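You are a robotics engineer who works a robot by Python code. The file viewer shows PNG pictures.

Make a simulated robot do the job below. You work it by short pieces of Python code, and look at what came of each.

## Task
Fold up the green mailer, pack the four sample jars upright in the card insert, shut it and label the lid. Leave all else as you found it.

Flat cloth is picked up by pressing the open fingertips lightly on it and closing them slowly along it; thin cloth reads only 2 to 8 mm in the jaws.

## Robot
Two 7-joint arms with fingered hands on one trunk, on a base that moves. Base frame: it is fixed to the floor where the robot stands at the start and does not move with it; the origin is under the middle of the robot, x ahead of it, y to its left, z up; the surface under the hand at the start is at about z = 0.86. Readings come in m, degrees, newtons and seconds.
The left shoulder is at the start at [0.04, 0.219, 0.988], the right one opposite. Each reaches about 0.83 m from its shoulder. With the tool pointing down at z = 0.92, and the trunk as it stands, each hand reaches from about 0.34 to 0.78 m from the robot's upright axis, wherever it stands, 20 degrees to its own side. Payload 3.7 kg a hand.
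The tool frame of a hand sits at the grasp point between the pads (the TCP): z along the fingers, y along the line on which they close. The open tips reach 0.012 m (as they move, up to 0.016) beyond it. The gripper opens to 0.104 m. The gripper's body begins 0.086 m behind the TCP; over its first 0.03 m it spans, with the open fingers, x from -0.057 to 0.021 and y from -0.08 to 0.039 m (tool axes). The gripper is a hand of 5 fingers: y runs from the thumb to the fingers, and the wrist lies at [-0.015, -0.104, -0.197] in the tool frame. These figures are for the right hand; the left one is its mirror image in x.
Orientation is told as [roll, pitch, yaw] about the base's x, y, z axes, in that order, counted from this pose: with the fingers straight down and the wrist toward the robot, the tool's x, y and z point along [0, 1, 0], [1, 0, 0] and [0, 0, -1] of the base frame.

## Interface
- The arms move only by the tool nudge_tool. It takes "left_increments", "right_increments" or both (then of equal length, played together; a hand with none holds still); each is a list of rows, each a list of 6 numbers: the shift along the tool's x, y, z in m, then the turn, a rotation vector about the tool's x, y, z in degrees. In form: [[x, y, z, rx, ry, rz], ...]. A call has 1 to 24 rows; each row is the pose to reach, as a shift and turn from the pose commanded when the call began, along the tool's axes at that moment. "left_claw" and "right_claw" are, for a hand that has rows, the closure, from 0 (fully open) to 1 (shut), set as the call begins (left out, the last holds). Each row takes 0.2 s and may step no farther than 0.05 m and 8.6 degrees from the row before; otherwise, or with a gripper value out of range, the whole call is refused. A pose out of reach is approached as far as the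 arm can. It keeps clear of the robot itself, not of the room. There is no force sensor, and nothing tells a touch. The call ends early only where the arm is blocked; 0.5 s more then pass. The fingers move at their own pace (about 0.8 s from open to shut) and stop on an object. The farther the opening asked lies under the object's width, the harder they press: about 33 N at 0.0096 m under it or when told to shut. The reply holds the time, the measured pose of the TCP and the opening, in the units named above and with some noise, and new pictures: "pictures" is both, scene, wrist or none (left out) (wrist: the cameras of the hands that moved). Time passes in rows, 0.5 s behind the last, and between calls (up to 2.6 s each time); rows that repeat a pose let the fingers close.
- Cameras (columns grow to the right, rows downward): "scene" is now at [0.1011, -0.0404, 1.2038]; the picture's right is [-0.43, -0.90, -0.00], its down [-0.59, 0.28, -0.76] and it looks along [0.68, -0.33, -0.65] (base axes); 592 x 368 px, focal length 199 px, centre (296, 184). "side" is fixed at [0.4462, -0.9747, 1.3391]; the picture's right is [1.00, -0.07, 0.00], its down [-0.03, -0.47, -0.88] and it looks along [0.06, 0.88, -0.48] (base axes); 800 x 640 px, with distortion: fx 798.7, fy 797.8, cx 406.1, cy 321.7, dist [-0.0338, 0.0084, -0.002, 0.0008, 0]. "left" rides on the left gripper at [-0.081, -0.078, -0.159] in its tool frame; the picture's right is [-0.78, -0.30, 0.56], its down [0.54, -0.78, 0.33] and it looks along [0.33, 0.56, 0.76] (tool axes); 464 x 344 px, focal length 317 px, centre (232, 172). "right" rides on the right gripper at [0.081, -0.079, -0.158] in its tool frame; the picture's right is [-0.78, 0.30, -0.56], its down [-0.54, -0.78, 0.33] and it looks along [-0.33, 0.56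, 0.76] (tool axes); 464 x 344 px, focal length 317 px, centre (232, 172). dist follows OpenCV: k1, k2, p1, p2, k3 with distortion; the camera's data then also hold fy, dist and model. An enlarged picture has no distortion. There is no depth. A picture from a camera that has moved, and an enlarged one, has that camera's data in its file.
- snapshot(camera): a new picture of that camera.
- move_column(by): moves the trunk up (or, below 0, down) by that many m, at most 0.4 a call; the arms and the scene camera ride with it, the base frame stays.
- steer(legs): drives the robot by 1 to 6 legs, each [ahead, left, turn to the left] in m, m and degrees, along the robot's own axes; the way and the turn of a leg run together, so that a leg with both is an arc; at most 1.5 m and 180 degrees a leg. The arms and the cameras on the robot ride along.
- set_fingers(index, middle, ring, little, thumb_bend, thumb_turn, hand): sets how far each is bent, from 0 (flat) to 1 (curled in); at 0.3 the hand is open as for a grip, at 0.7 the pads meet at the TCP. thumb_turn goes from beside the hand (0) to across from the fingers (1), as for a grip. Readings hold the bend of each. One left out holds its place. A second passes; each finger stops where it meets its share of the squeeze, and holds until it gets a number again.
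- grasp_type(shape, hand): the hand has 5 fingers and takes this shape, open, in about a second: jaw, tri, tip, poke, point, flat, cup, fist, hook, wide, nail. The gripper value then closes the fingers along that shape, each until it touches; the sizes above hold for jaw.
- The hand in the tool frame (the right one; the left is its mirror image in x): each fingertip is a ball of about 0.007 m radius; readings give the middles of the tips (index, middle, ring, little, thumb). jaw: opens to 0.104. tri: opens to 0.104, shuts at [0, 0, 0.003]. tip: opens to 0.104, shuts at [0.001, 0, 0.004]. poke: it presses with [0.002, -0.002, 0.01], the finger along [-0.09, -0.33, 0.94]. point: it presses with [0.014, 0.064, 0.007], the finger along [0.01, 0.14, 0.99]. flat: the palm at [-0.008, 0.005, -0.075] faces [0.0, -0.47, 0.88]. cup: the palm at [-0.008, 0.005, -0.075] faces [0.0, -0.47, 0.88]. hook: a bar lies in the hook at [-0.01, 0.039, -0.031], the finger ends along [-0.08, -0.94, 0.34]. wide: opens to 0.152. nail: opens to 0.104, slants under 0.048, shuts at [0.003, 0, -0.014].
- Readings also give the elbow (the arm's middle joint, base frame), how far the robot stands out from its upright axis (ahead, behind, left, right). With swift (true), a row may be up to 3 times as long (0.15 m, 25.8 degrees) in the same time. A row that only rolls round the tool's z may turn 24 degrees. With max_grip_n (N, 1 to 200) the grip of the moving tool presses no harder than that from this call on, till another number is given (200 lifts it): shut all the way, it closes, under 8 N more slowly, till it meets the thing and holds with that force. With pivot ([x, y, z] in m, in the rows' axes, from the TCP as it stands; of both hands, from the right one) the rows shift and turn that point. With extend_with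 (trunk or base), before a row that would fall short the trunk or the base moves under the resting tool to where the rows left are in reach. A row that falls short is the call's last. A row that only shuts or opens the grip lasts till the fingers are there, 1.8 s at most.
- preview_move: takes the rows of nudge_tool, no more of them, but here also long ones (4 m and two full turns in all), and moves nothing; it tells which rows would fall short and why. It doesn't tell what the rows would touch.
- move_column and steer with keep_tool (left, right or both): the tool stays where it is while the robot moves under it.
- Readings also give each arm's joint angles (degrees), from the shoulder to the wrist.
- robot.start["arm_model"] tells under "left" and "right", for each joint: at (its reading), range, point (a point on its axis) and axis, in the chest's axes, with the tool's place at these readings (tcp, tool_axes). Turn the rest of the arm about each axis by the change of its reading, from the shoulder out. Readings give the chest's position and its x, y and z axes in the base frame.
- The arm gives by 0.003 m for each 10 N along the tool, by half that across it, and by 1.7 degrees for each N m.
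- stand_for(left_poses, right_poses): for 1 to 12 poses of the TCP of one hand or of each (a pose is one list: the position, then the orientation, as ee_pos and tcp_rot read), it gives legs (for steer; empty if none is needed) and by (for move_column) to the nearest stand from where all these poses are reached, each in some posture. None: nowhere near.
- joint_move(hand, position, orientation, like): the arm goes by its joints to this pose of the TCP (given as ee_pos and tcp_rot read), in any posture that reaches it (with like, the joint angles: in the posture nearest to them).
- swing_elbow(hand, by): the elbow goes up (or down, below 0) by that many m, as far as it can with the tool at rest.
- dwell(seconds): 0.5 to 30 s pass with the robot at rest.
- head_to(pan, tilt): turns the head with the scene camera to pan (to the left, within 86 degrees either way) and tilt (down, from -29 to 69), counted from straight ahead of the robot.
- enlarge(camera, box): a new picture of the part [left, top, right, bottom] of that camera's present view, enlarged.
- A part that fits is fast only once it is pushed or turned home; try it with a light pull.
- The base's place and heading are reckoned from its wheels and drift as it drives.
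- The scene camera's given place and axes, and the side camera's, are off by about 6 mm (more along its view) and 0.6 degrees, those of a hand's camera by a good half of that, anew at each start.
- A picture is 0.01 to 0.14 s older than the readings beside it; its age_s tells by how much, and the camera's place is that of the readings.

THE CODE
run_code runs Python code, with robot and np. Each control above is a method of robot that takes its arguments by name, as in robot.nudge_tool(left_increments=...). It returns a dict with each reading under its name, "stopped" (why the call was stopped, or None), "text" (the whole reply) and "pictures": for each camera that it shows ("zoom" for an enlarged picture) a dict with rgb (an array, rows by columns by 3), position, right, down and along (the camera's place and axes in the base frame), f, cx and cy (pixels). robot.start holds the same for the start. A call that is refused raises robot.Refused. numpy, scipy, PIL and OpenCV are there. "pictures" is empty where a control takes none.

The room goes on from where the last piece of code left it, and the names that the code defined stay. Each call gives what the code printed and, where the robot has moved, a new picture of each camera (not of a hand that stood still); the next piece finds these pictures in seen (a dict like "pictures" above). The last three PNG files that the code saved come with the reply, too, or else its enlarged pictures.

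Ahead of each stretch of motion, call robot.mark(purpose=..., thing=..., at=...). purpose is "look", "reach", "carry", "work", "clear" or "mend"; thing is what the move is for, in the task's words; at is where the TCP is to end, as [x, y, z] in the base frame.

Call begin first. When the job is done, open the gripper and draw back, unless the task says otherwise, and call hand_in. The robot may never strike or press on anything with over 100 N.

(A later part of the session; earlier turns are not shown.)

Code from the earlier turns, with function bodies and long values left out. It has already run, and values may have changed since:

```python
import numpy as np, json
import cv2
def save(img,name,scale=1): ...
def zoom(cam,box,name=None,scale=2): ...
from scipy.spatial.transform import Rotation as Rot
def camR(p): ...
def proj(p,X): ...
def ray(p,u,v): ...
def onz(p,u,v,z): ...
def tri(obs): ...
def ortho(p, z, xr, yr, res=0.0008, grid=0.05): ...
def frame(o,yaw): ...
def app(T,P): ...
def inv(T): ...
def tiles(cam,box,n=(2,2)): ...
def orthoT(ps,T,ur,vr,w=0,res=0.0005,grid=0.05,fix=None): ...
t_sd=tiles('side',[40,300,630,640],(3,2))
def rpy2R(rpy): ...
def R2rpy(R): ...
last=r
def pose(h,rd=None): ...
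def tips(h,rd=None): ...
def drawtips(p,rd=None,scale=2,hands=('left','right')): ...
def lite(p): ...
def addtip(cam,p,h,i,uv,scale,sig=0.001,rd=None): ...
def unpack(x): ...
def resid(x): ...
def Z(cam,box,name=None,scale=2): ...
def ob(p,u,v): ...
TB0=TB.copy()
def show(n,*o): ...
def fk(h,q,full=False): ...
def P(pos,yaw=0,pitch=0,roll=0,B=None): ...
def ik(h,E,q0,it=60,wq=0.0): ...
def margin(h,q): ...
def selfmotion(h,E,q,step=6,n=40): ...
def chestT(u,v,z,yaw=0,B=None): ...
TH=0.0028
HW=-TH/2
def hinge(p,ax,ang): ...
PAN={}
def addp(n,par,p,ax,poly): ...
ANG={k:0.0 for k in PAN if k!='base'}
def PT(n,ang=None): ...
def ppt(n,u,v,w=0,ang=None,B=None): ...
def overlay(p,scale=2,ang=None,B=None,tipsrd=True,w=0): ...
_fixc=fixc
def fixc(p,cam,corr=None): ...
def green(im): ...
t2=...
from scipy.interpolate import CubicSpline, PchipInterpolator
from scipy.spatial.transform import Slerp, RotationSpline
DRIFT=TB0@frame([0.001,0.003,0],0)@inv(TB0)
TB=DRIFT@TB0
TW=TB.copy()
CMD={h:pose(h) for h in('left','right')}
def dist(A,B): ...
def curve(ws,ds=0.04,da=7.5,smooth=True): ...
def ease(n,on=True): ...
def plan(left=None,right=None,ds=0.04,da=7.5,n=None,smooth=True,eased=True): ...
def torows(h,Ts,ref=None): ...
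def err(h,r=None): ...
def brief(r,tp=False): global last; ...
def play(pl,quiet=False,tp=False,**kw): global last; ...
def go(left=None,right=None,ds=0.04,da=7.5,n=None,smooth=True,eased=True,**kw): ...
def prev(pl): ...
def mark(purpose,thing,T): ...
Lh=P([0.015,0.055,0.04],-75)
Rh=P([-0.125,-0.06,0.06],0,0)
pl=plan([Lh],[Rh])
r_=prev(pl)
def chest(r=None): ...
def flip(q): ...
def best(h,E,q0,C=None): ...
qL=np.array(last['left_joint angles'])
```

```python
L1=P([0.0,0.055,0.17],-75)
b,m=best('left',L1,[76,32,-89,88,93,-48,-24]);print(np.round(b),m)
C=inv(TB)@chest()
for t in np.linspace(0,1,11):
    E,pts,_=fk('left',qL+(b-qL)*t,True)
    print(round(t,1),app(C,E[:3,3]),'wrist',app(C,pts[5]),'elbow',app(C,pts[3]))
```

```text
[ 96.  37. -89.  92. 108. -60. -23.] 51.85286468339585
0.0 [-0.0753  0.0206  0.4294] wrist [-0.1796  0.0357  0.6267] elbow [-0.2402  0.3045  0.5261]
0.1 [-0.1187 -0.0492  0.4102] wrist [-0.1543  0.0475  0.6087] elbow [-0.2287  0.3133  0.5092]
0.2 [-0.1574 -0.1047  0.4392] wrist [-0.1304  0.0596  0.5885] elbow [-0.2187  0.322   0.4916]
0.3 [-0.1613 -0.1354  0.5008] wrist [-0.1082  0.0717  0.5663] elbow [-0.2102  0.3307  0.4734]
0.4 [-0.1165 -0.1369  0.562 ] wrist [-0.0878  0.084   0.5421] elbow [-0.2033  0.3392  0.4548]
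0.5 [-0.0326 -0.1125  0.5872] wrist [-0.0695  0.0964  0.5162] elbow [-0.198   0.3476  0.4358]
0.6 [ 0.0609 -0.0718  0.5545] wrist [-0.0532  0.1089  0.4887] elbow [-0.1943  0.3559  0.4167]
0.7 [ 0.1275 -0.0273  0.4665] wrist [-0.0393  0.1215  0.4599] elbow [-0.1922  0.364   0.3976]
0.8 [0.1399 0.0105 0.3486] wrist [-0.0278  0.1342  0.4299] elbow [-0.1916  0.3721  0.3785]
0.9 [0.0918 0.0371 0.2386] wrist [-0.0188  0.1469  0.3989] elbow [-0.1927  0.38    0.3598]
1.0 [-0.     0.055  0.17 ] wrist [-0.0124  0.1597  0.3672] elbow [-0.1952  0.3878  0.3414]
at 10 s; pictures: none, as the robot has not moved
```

```python
def jmove(h,E,like):
    r=robot.joint_move(hand=h,position=[float(x) for x in E[:3,3]],orientation=[float(x) for x in R2rpy(E[:3,:3])],like=[float(x) for x in like])
    CMD[h]=E.copy() if not r['stopped'] else pose(h,r);brief(r);return r
def shape(h,s):
    r=robot.grasp_type(shape=s,hand=h);brief(r,True);return r
Lh=P([0.015,0.055,0.035],-75);Rh=P([-0.115,-0.06,0.045],0,0)
mark('reach','green mailer base',Lh)
jmove('left',L1,b)
r=robot.grasp_type(shape='poke',hand='left');r=robot.grasp_type(shape='nail',hand='right');brief(r,True)
pl=plan([Lh],[P([-0.11,-0.14,0.17]),Rh]);r_=prev(pl)
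if 'fall short' not in r_['text'] or 'no row' in r_['text']:
    mark('reach','green mailer front wall',Rh)
    play(pl,right_claw=0.62,tp=True)
```

```text
t=15.3 stop=None chest z 1.174
 left [-0.0008  0.0553  0.1702] rpy [  0.    0.  -75.1] err(mm,deg) [-0.8  0.3  0.2] [ 0.   0.  -0.1] gap 0.1036 jaw q [ 93.  38. -85.  93. 106. -62. -22.] elb [-0.19  0.39  0.33]
 right [-0.1089 -0.3644  0.428 ] rpy [0. 0. 0.] err(mm,deg) [0.1 0.1 0. ] [0. 0. 0.] gap 0.1036 jaw q [ 114.   65.  -53.  100.   89. -116.   33.] elb [-0.33 -0.51  0.39]
t=17.8 stop=None chest z 1.174
 left [0.001  0.0555 0.1698] rpy [  0.    0.  -75.1] err(mm,deg) [ 1.   0.5 -0.2] [ 0.   0.  -0.1] gap 0.0000 poke q [ 93.  37. -85.  93. 106. -62. -22.] elb [-0.2   0.39  0.33]
    bend [0.71, 0.93, 0.95, 0.96, 1.0, 1.0] tips(tool) [[-0.0019, 0.0008, 0.0033], [0.0092, -0.0038, -0.0463], [0.0251, -0.0067, -0.0555], [0.0372, -0.0088, -0.0627], [-0.0058, -0.0031, -0.0412]]
    tips(box) [[-0.0006, 0.0543, 0.1665], [0.0089, 0.0616, 0.2161], [0.0235, 0.0685, 0.2253], [0.0347, 0.0736, 0.2325], [-0.0054, 0.057, 0.211]]
 right [-0.1089 -0.3644  0.4281] rpy [0. 0. 0.] err(mm,deg) [0.1 0.1 0.1] [0. 0. 0.] gap 0.1034 nail q [ 114.   65.  -53.  100.   89. -116.   33.] elb [-0.33 -0.51  0.39]
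    bend [0.3, 0.92, 0.94, 0.93, 0.3, 0.97] tips(tool) [[0.0004, 0.058, 0.0024], [-0.0095, -0.0029, -0.0461], [-0.025, -0.0086, -0.0524], [-0.0364, -0.0088, -0.0568], [-0.0007, -0.0595, 0.0016]]
    tips(box) [[-0.0509, -0.364, 0.4257], [-0.1118, -0.3739, 0.4742], [-0.1175, -0.3895, 0.4805], [-0.1177, -0.4009, 0.4849], [-0.1684, -0.3652, 0.4265]]
14 rows; every row is in reach
left fingertips at the last pose, as now bent (base frame): [[0.379, -0.272, 0.894], [0.391, -0.268, 0.944], [0.407, -0.266, 0.952], [0.419, -0.265, 0.959], [0.376, -0.268, 0.938]]
right fingertips at the last pose, as now bent (base frame): [[0.274, -0.356, 0.905], [0.214, -0.345, 0.954], [0.204, -0.359, 0.961], [0.199, -0.369, 0.965], [0.163, -0.318, 0.906]]
t=21.7 stop=None chest z 1.175
 left [0.014  0.0552 0.0358] rpy [ -0.   -0.1 -75.1] err(mm,deg) [-1.   0.2  0.8] [-0.1 -0.  -0.1] gap 0.0000 poke q [ 79.  35. -89.  87.  99. -51. -29.] elb [-0.19  0.38  0.26]
    bend [0.71, 0.93, 0.95, 0.96, 1.0, 1.0] tips(tool) [[-0.0019, 0.0008, 0.0033], [0.0092, -0.0038, -0.0463], [0.0251, -0.0067, -0.0555], [0.0372, -0.0088, -0.0627], [-0.0058, -0.0031, -0.0412]]
    tips(box) [[0.0124, 0.0539, 0.0325], [0.0219, 0.0613, 0.082], [0.0365, 0.0682, 0.0912], [0.0476, 0.0734, 0.0984], [0.0076, 0.0568, 0.0769]]
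 right [-0.1168 -0.0608  0.0464] rpy [0. 0. 0.] err(mm,deg) [-1.8 -0.8  1.4] [0. 0. 0.] gap 0.0398 nail q [ 80.  30. -96. 132.  40. -96. 101.] elb [-0.18 -0.36  0.26]
    bend [0.65, 0.93, 0.95, 0.96, 0.43, 1.0] tips(tool) [[0.0025, 0.027, -0.0141], [-0.0092, -0.0045, -0.0468], [-0.0252, -0.0074, -0.0545], [-0.0361, -0.0089, -0.0625], [0.0008, -0.0281, -0.015]]
    tips(box) [[-0.0898, -0.0583, 0.0605], [-0.1213, -0.07, 0.0932], [-0.1242, -0.086, 0.1009], [-0.1257, -0.0969, 0.1089], [-0.1449, -0.06, 0.0614]]
at 22 s; pictures: scene, right, left, side
```

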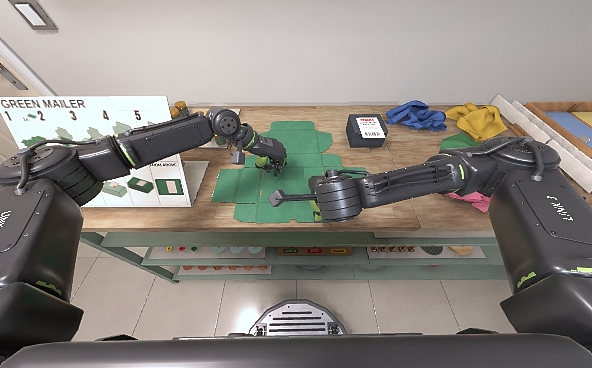

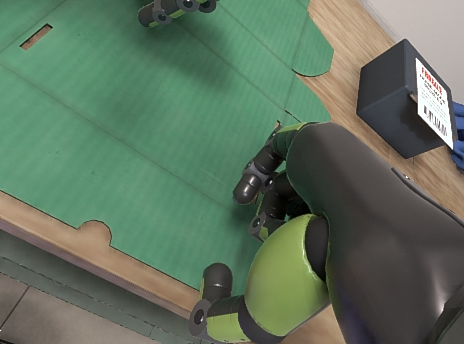

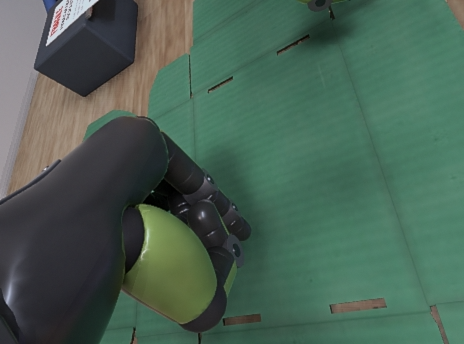

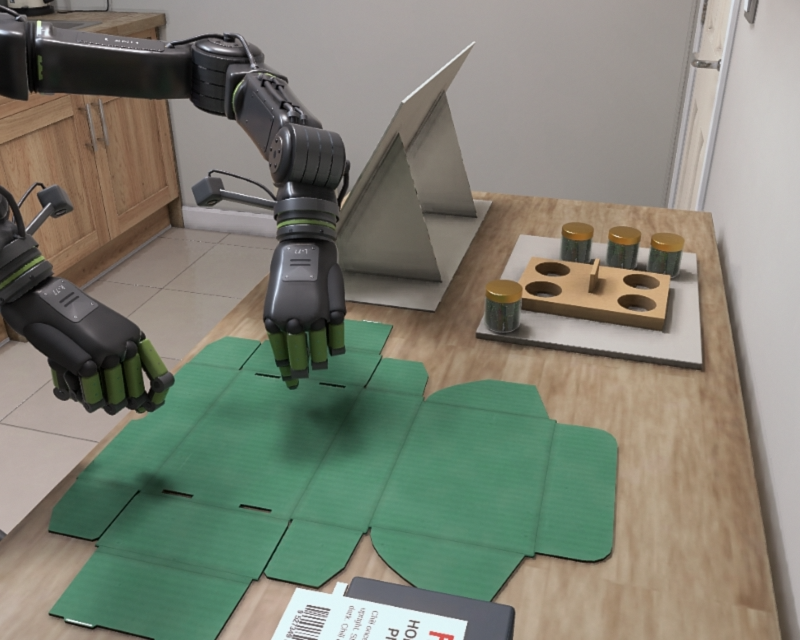

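```python
def V(cam,box,name,scale=None,ov=True,ang=None,B=None,w=0):
    scale=scale or {'side':1.5,'scene':2,'left':2.5,'right':2.5}[cam]
    p=fixc(robot.enlarge(camera=cam,box=[int(x) for x in box])['pictures']['zoom'],cam);p['scale']=scale
    save(overlay(p,scale,ang,B,w=w) if ov is True else drawtips(p,scale=scale) if ov=='t' else cv2.resize(p['rgb'],None,fx=scale,fy=scale,interpolation=cv2.INTER_CUBIC),name);return p
p1=V('side',[30,310,200,440],'z1.png',ov='t')
p2=V('right',[150,100,350,344],'z2.png')
p3=V('side',[240,320,340,400],'z3.png')
```

```text
at 22 s; pictures: z1.png, z2.png, z3.png
```

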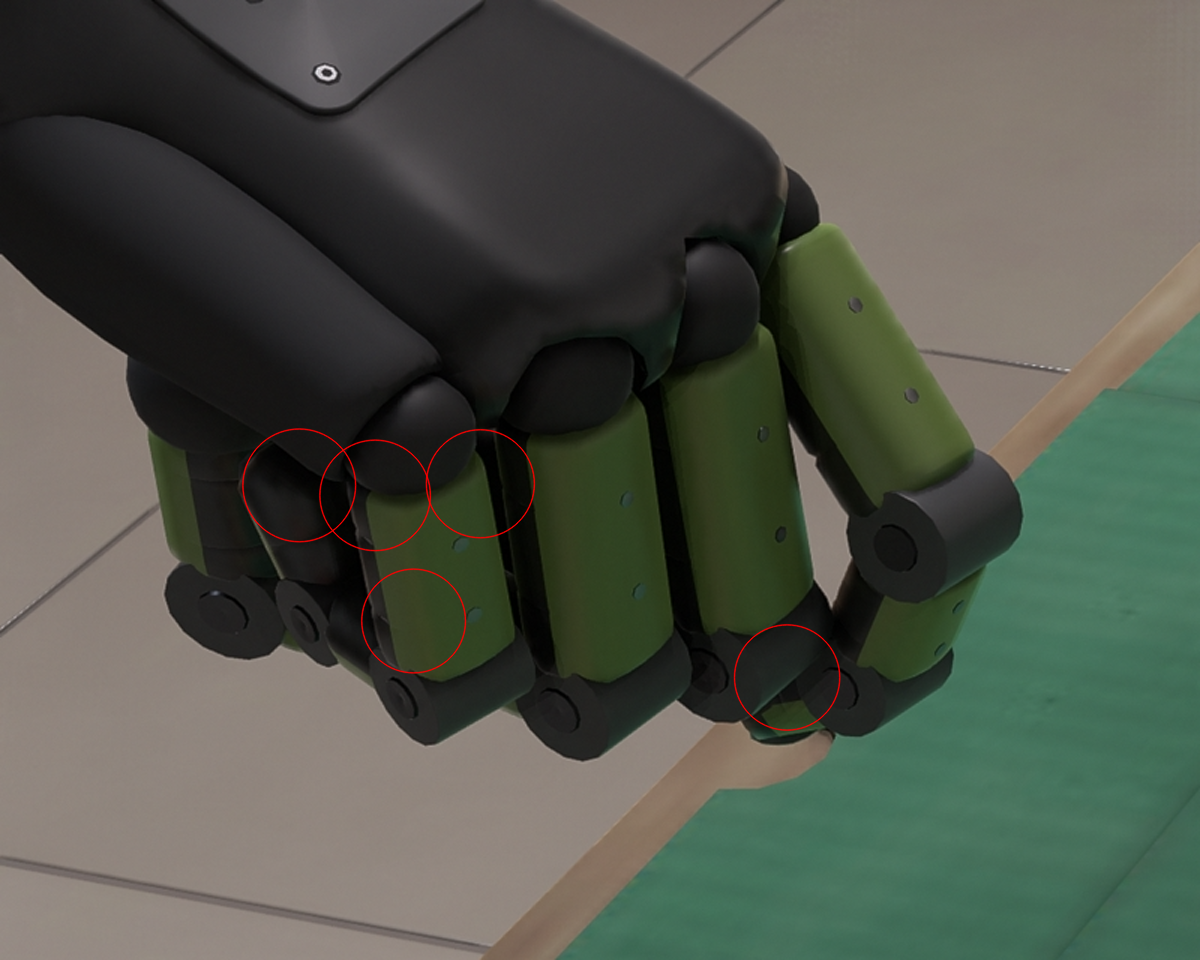

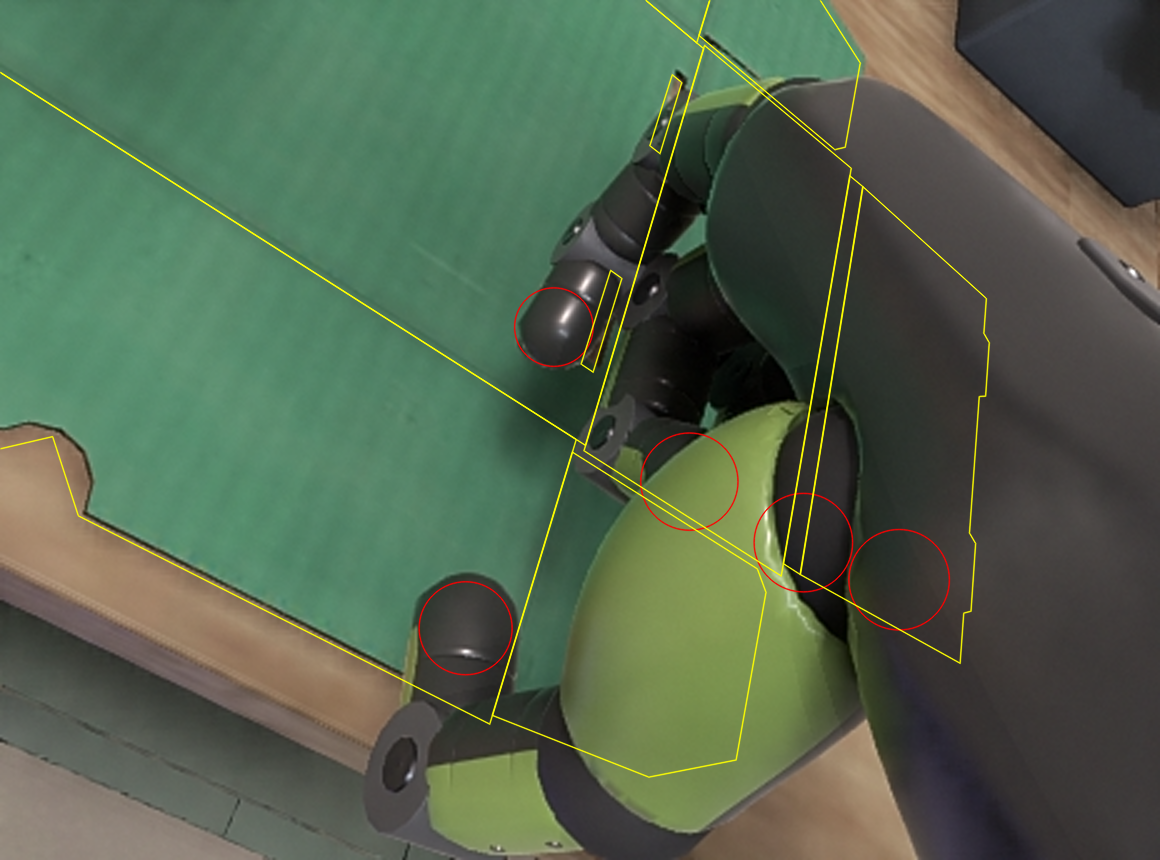

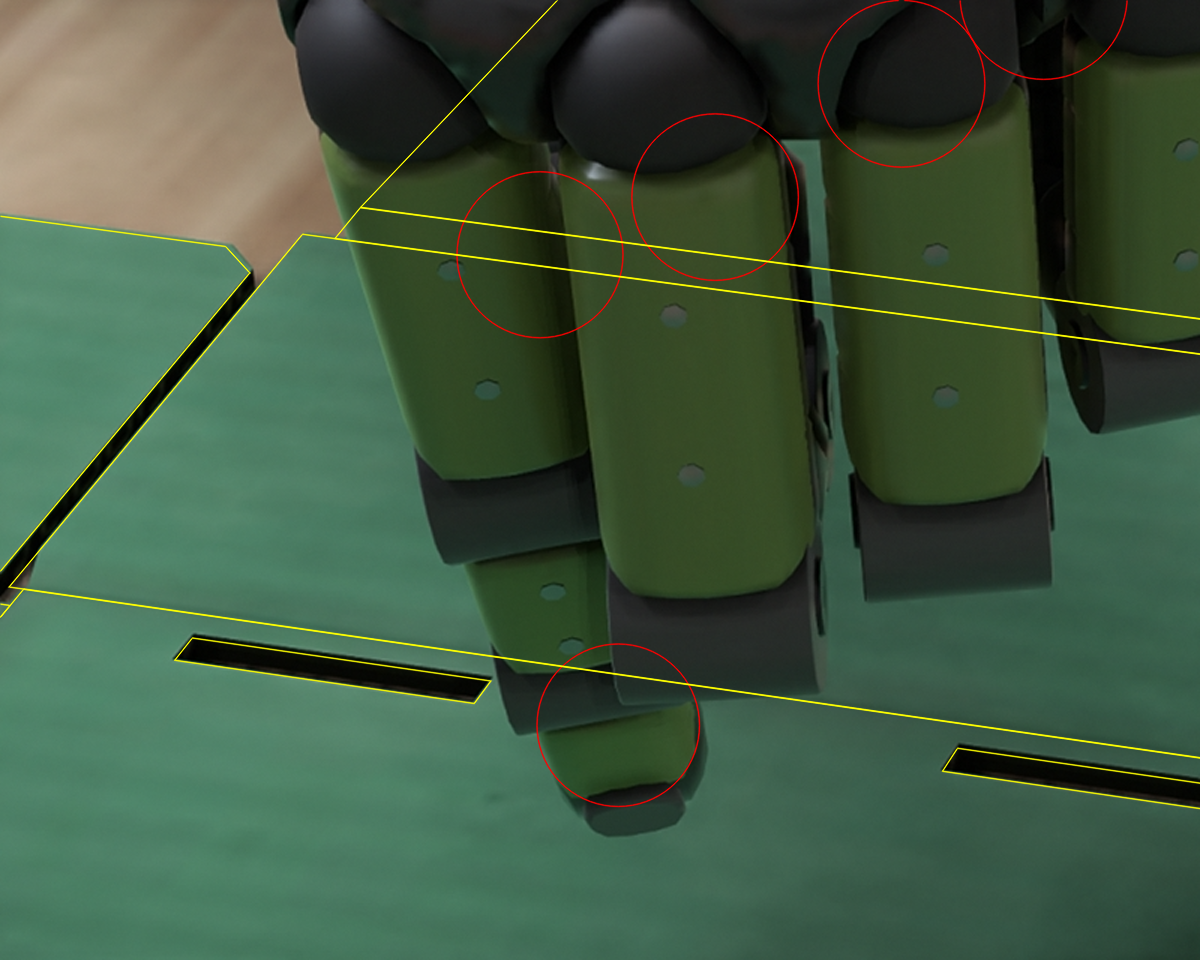

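```python
def onplane(p,u,v,T,axis,val):
    o,d=ray(*ob(p,u,v));Ti=inv(T);o=app(Ti,o);d=Ti[:3,:3]@d
    return o+d*(val-o[axis])/d[axis]
Tr=pose('right')
print('thumb IP side',onplane(p1,222,610,Tr,0,0.001-0.010),'cam',onplane(p2,399,763,Tr,0,0.001+0.010))
print('index DIP side',onplane(p1,836,688,Tr,0,0.004-0.008),'cam',onplane(p2,573,235,Tr,0,0.004+0.008))
print('index PIP side',onplane(p1,895,548,Tr,0,0.007-0.009),'cam',onplane(p2,665,121,Tr,0,0.007+0.009))
print('index MCP',onplane(p1,775,215,Tr,0,0.012))
print('mid PIP',onplane(p1,708,668,Tr,0,-0.009-0.009),'cam',onplane(p2,649,291,Tr,0,-0.009+0.009),'mid DIP',onplane(p2,602,432,Tr,0,-0.009+0.008))
print('ring PIP',onplane(p1,560,710,Tr,0,-0.029-0.009),'little PIP',onplane(p1,400,698,Tr,0,-0.046-0.009))
print('mid MCP',onplane(p1,708,300,Tr,0,-0.009),'ring',onplane(p1,575,385,Tr,0,-0.03),'little',onplane(p1,420,435,Tr,0,-0.048),'thumb MCP',onplane(p1,195,385,Tr,0,0.0))
print(last['right_fingertips'])
```

```text
thumb IP side [-0.009  -0.0496 -0.0195] cam [ 0.011  -0.0515 -0.0285]
index DIP side [-0.004   0.039  -0.0187] cam [ 0.012   0.0352 -0.0283]
index PIP side [-0.002   0.0502 -0.0411] cam [ 0.016   0.0443 -0.0533]
index MCP [ 0.012   0.0316 -0.0802]
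mid PIP [-0.018   0.0308 -0.0298] cam [ 0.      0.0277 -0.0372] mid DIP [-0.001   0.0023 -0.0338]
ring PIP [-0.038   0.0234 -0.0355] little PIP [-0.055   0.0148 -0.0473]
mid MCP [-0.009   0.0348 -0.08  ] ring [-0.03    0.0293 -0.0792] little [-0.048   0.0204 -0.0816] thumb MCP [ 0.     -0.053  -0.0488]
[[0.0025, 0.027, -0.0141], [-0.0092, -0.0045, -0.0468], [-0.0252, -0.0074, -0.0545], [-0.0361, -0.0089, -0.0625], [0.0008, -0.0281, -0.015]]
at 22 s; pictures: none, as the robot has not moved
```

```python
def PF(tool_pt,pos,yaw=0,pitch=0,roll=0,B=None):
    """pose that puts the tool point tool_pt at pos (box frame)"""
    T=P(pos,yaw,pitch,roll,B);T[:3,3]-=T[:3,:3]@np.asarray(tool_pt,float);return T
LI=np.array([-0.0019,0.0008,0.0033]);RT=np.array([0.0008,-0.0281,-0.015])
Lp=PF(LI,[0.010,0.05,0.0035],-75,20)
Rp=PF(RT,[-0.1485,-0.06,0.0065],0,5)
mark('reach','green mailer front wall',Rp)
go([PF(LI,[0.010,0.05,0.016],-75,20),Lp],[PF(RT,[-0.1495,-0.06,0.016],0,5),Rp],ds=0.012,tp=True)
p2=V('right',[170,220,290,330],'z2.png')
p1=V('side',[30,370,200,500],'z1.png',ov='t')
```

```text
t=23.5 stop=None chest z 1.175
 left [0.0104 0.0534 0.0109] rpy [  0.1 -20.1 -75.2] err(mm,deg) [-1.   1.1  4.5] [-0.1 -0.1 -0.1] gap 0.0000 poke q [ 63.  42. -78.  88. 114. -38. -54.] elb [-0.24  0.41  0.2 ]
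    bend [0.71, 0.93, 0.95, 0.96, 1.0, 1.0] tips(tool) [[-0.0019, 0.0008, 0.0033], [0.0092, -0.0038, -0.0463], [0.0251, -0.0067, -0.0555], [0.0372, -0.0088, -0.0627], [-0.0058, -0.0031, -0.0412]]
    tips(box) [[0.009, 0.0511, 0.008], [0.0142, 0.0746, 0.053], [0.028, 0.0844, 0.0607], [0.0386, 0.0918, 0.0668], [0.0003, 0.0684, 0.0485]]
 right [-0.1212 -0.0619 -0.0031] rpy [ 0.1 -4.6  0. ] err(mm,deg) [-2.  -1.1  2.8] [0.1 0.4 0. ] gap 0.0398 nail q [  74.   29. -104.  131.   24.  -95.  106.] elb [-0.18 -0.36  0.23]
    bend [0.65, 0.93, 0.95, 0.96, 0.43, 1.0] tips(tool) [[0.0025, 0.027, -0.0141], [-0.0092, -0.0045, -0.0468], [-0.0252, -0.0074, -0.0545], [-0.0361, -0.0089, -0.0625], [0.0008, -0.0281, -0.015]]
    tips(box) [[-0.0954, -0.0594, 0.0131], [-0.1294, -0.0712, 0.0431], [-0.1329, -0.0872, 0.0505], [-0.135, -0.0982, 0.0584], [-0.1504, -0.0612, 0.0096]]
at 23 s; pictures: scene, right, left, side, z2.png, z1.png
```

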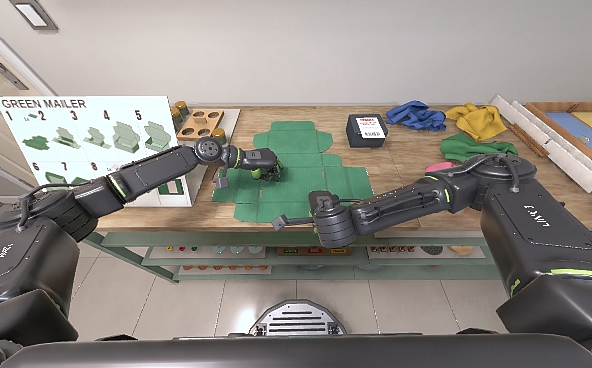

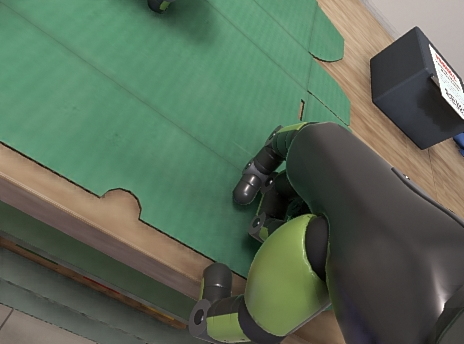

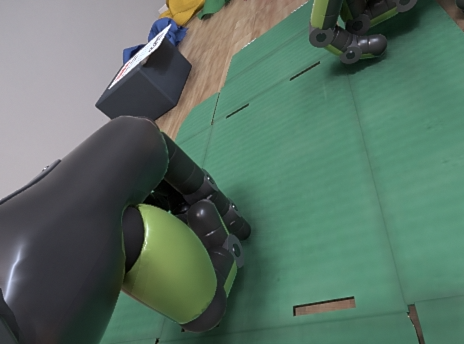

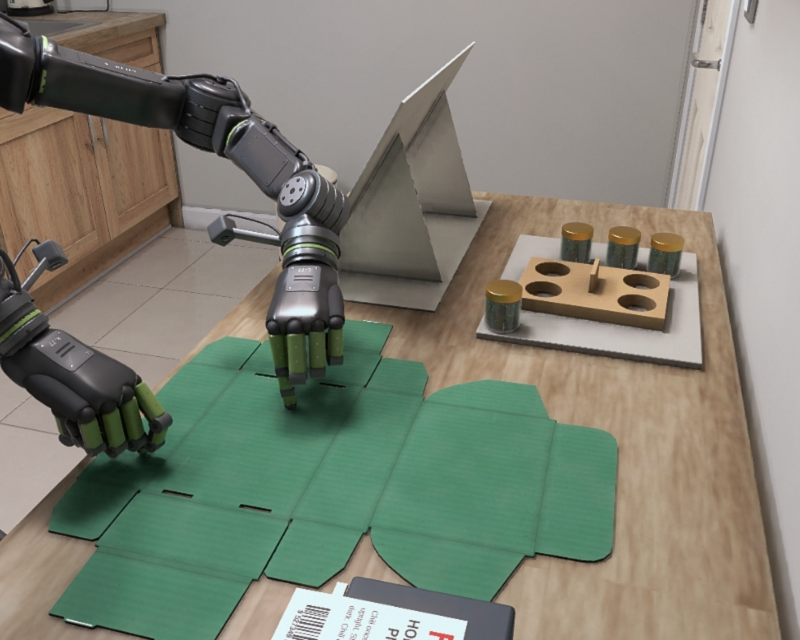

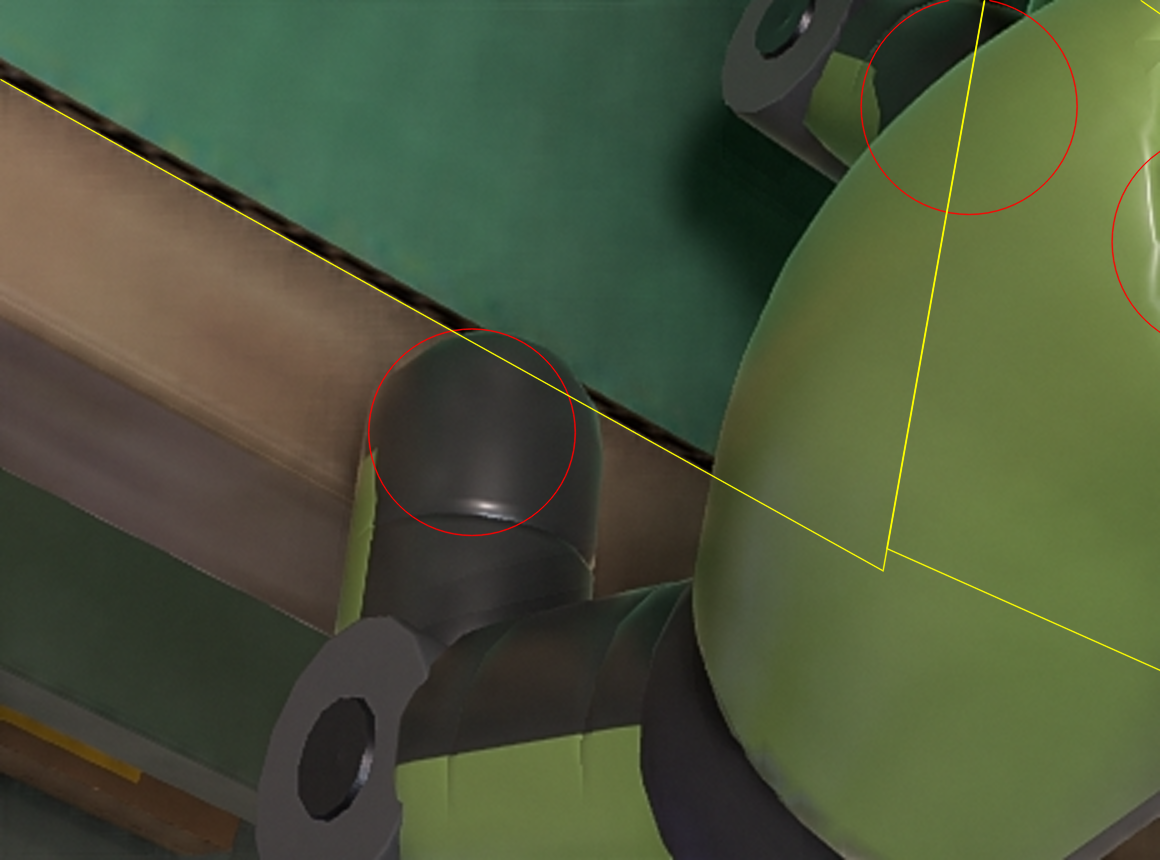

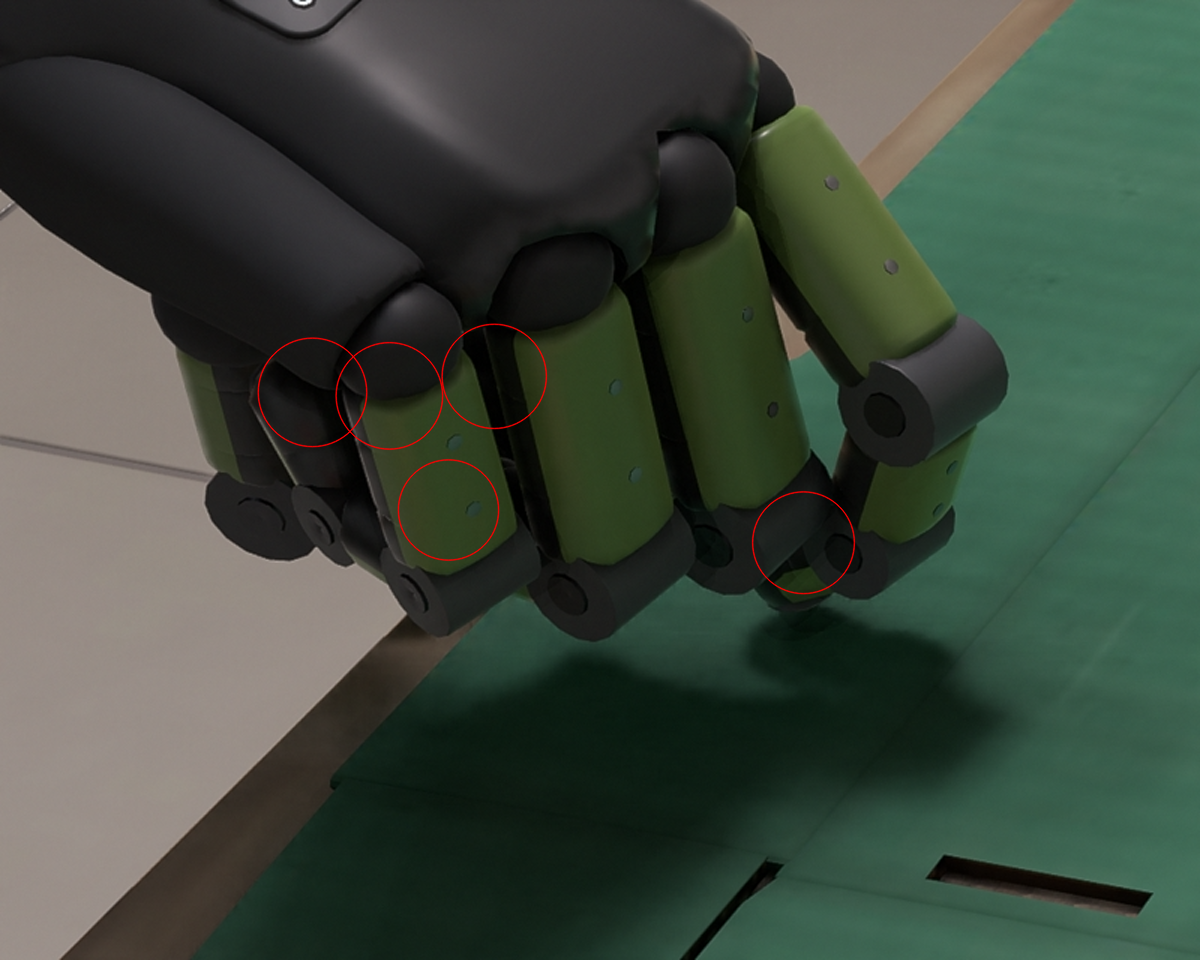

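```python
r=robot.snapshot(camera='left');print(r.keys(),r['text'][:300])
p1=V('left',[300,10,400,80],'z1.png')
p2=V('left',[190,200,280,270],'z2.png')
p3=V('side',[265,375,315,420],'z3.png')
```

```text
dict_keys(['stopped', 'text', 'taken', 'pictures']) taken
at 23 s; pictures: z1.png, z2.png, z3.png
```

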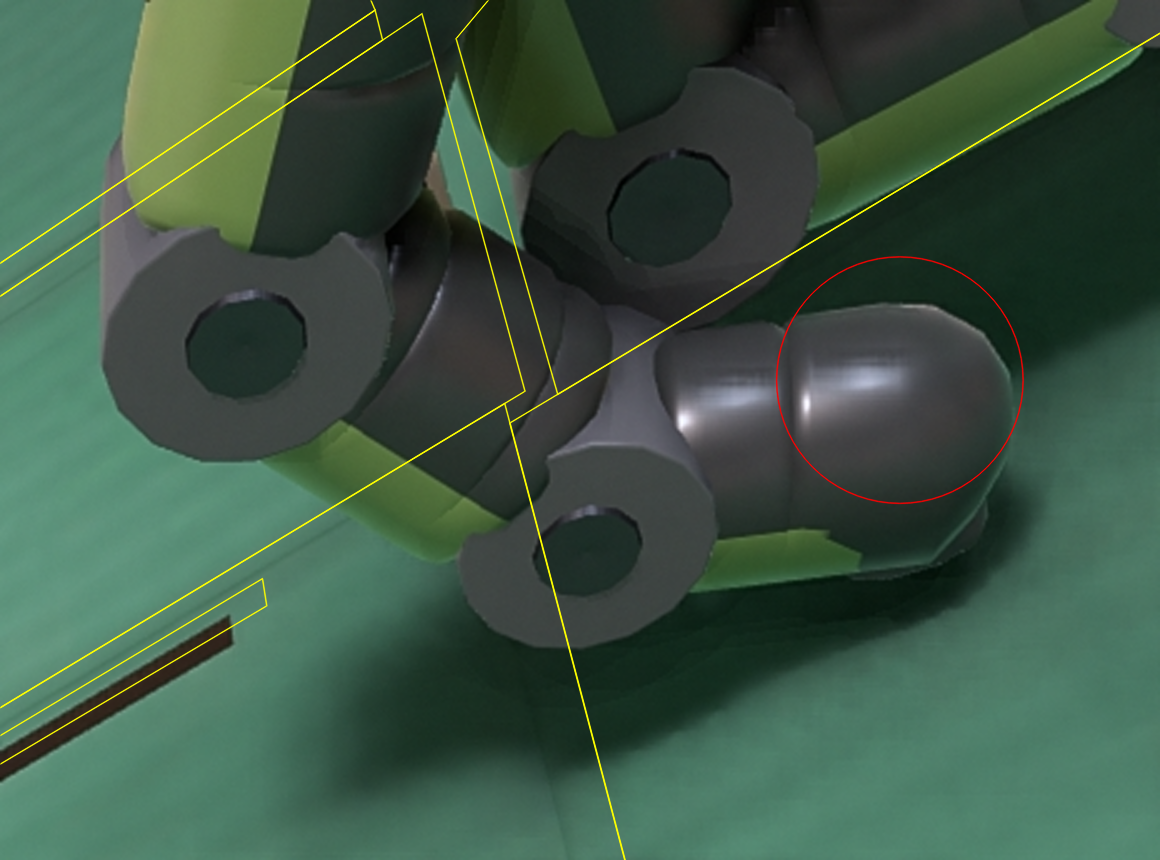

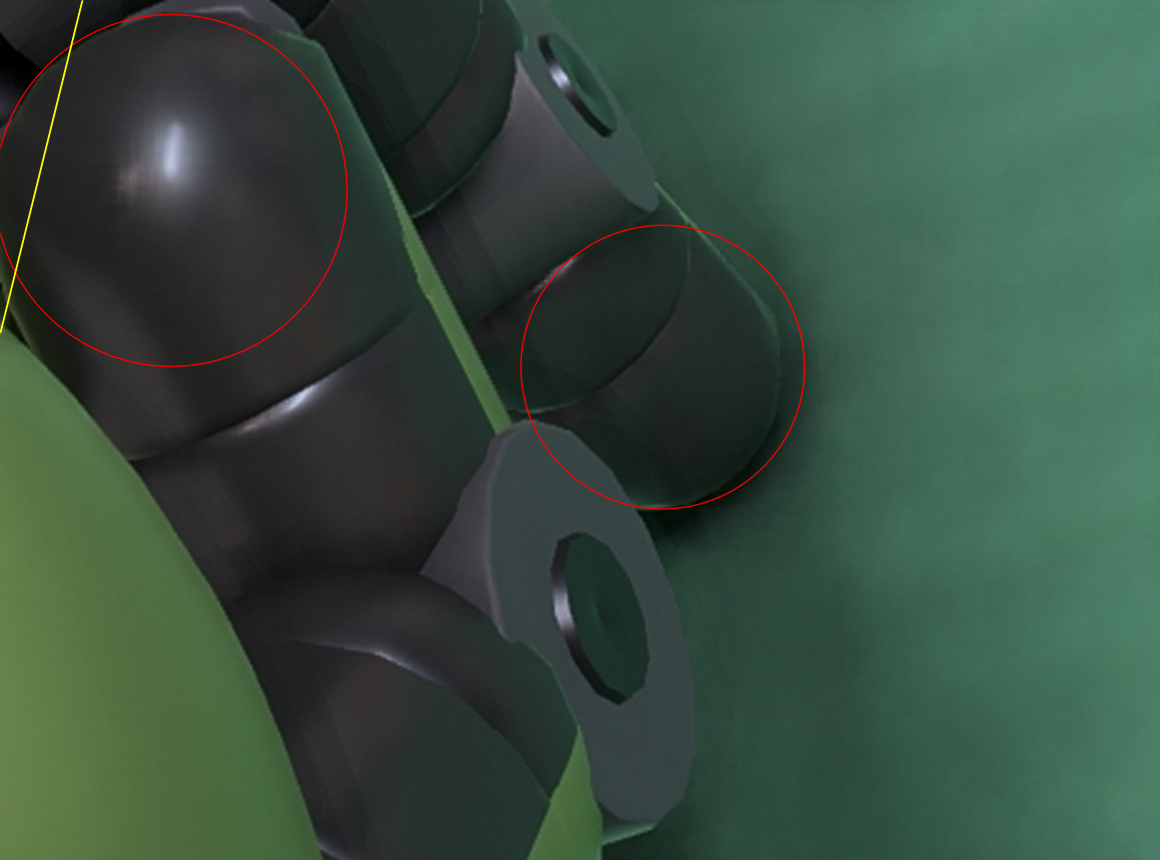

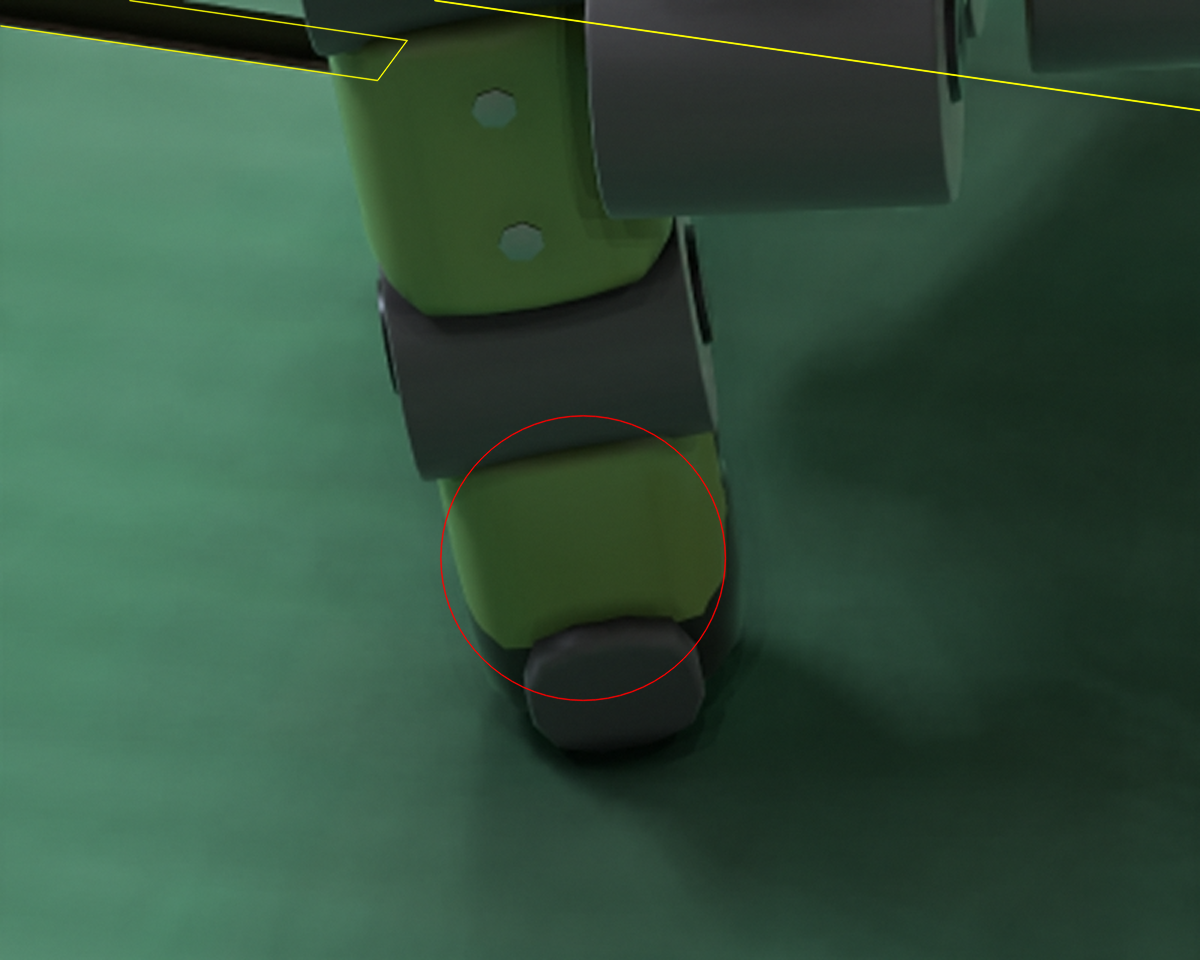

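```python
def shift(T,d,B=None):
    T=T.copy();T[:3,3]+=(TB if B is None else B)[:3,:3]@np.array(d,float);return T
R1=shift(CMD['right'],[0.002,0,-0.003]);R2=shift(R1,[0.0065,0,0])
mark('work','green mailer front wall',R2)
play({'right':[R1,shift(R1,[0.003,0,0]),R2]},tp=True)
p2=V('right',[170,220,290,330],'z2.png')
```

```text
t=24.6 stop=None chest z 1.175
 left [0.0127 0.0534 0.0103] rpy [  0.2 -20.1 -75.1] err(mm,deg) [1.3 1.1 3.9] [-0.  -0.2  0. ] gap 0.0000 poke q [ 63.  42. -78.  88. 113. -38. -54.] elb [-0.24  0.41  0.2 ]
    bend [0.71, 0.93, 0.95, 0.96, 1.0, 1.0] tips(tool) [[-0.0019, 0.0008, 0.0033], [0.0092, -0.0038, -0.0463], [0.0251, -0.0067, -0.0555], [0.0372, -0.0088, -0.0627], [-0.0058, -0.0031, -0.0412]]
    tips(box) [[0.0114, 0.0511, 0.0074], [0.0164, 0.0745, 0.0525], [0.0302, 0.0843, 0.0602], [0.0407, 0.0918, 0.0662], [0.0026, 0.0683, 0.0479]]
 right [-0.1138 -0.0609 -0.0061] rpy [ 0.1 -4.5  0.1] err(mm,deg) [-3.1 -0.1  2.8] [0.1 0.5 0.1] gap 0.0398 nail q [  74.   28. -104.  129.   25.  -93.  105.] elb [-0.18 -0.36  0.23]
    bend [0.65, 0.93, 0.95, 0.96, 0.42, 1.0] tips(tool) [[0.0025, 0.027, -0.0141], [-0.0092, -0.0045, -0.0468], [-0.0252, -0.0074, -0.0545], [-0.0361, -0.0089, -0.0625], [0.0014, -0.0292, -0.0158]]
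    tips(box) [[-0.088, -0.0584, 0.01], [-0.1219, -0.0702, 0.0401], [-0.1254, -0.0862, 0.0476], [-0.1275, -0.0972, 0.0554], [-0.1441, -0.0596, 0.0073]]
at 25 s; pictures: scene, right, side, z2.png
```

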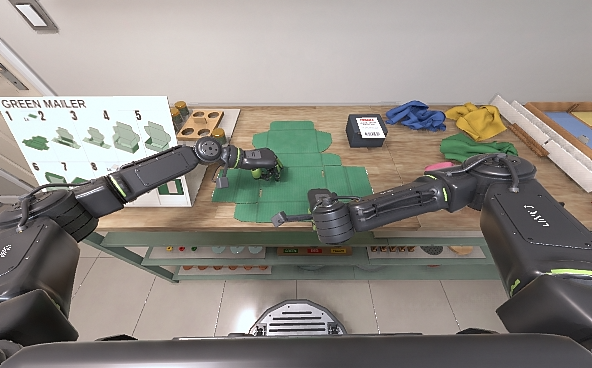

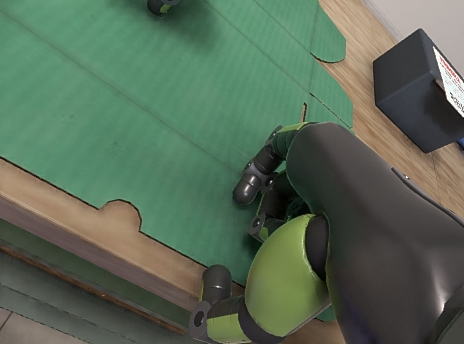

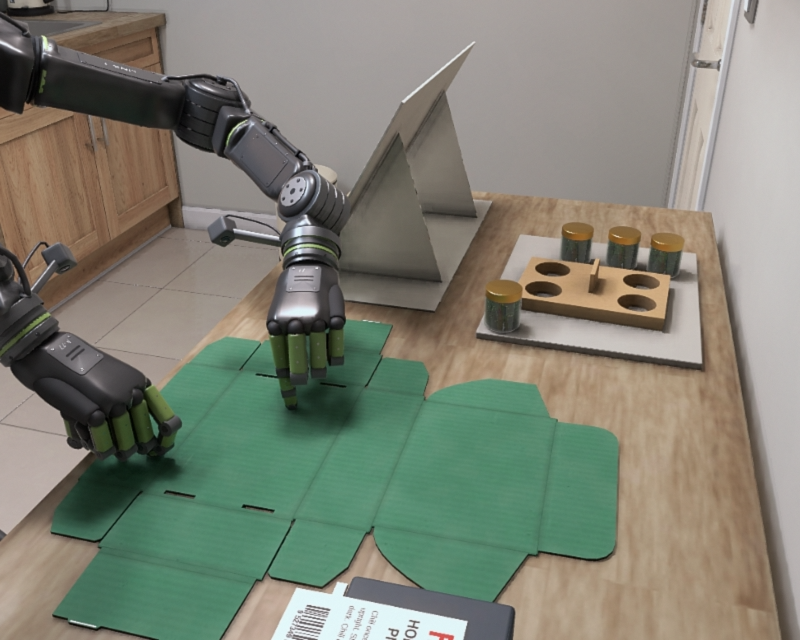

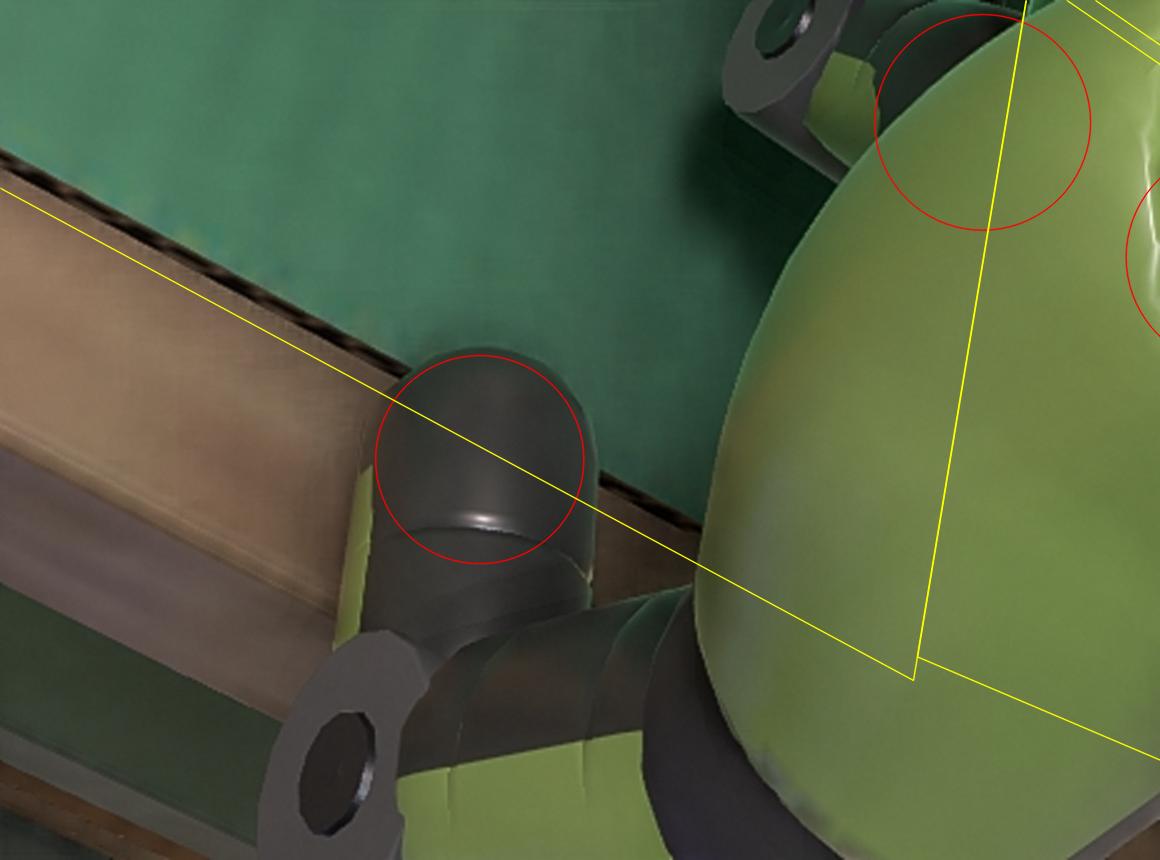

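```python
def rotabout(T,pt_world,axis_box,ang,B=None):
    ax=(TB if B is None else B)[:3,:3]@np.array(axis_box,float)
    return hinge(pt_world,ax,ang)@T
S=CMD['right'].copy();NT=app(S,RT+[0,0.0046,0.0096])
rows=[]
for th in (3,8,14,20,26,30):
    t=np.radians(th);T=rotabout(S,NT,(0,-1,0),th/3)
    rr=0.068;pre=0.0005
    rows.append(shift(T,[rr*(1-np.cos(t))+pre*np.cos(t),0,rr*np.sin(t)-pre*np.sin(t)]))
mark('work','green mailer front wall',rows[-1])
play({'right':rows},tp=True)
p2=V('right',[120,170,320,340],'z2.png',ang={'fw':30})
p1=V('side',[20,320,270,560],'z1.png',ang={'fw':30})
```

```text
t=26.3 stop=None chest z 1.173
 left [0.0128 0.0525 0.0111] rpy [  0.2 -20.1 -75.1] err(mm,deg) [1.4 0.1 4.7] [-0.  -0.2  0. ] gap 0.0000 poke q [ 63.  42. -78.  88. 113. -38. -53.] elb [-0.24  0.41  0.21]
    bend [0.74, 0.93, 0.95, 0.96, 1.0, 1.0] tips(tool) [[-0.0048, -0.007, 0.0005], [0.0092, -0.0038, -0.0463], [0.0251, -0.0067, -0.0555], [0.0372, -0.0088, -0.0627], [-0.0058, -0.0031, -0.0412]]
    tips(box) [[0.0065, 0.0574, 0.0082], [0.0165, 0.0736, 0.0533], [0.0303, 0.0834, 0.061], [0.0408, 0.0908, 0.067], [0.0027, 0.0674, 0.0487]]
 right [-0.1036 -0.0616  0.0319] rpy [  0.1 -14.8   0.2] err(mm,deg) [-2.7 -0.8  2.9] [0.1 0.2 0.3] gap 0.0399 nail q [  77.   27. -106.  134.   18. -100.  108.] elb [-0.18 -0.35  0.24]
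    bend [0.65, 0.93, 0.95, 0.96, 0.43, 1.0] tips(tool) [[0.0025, 0.027, -0.0141], [-0.0092, -0.0045, -0.0468], [-0.0252, -0.0074, -0.0545], [-0.0361, -0.0089, -0.0625], [0.0016, -0.0274, -0.0159]]
    tips(box) [[-0.0811, -0.059, 0.0524], [-0.1199, -0.0709, 0.0759], [-0.1246, -0.087, 0.0826], [-0.128, -0.0979, 0.0899], [-0.1342, -0.0602, 0.0402]]
at 26 s; pictures: scene, right, side, z2.png, z1.png
```

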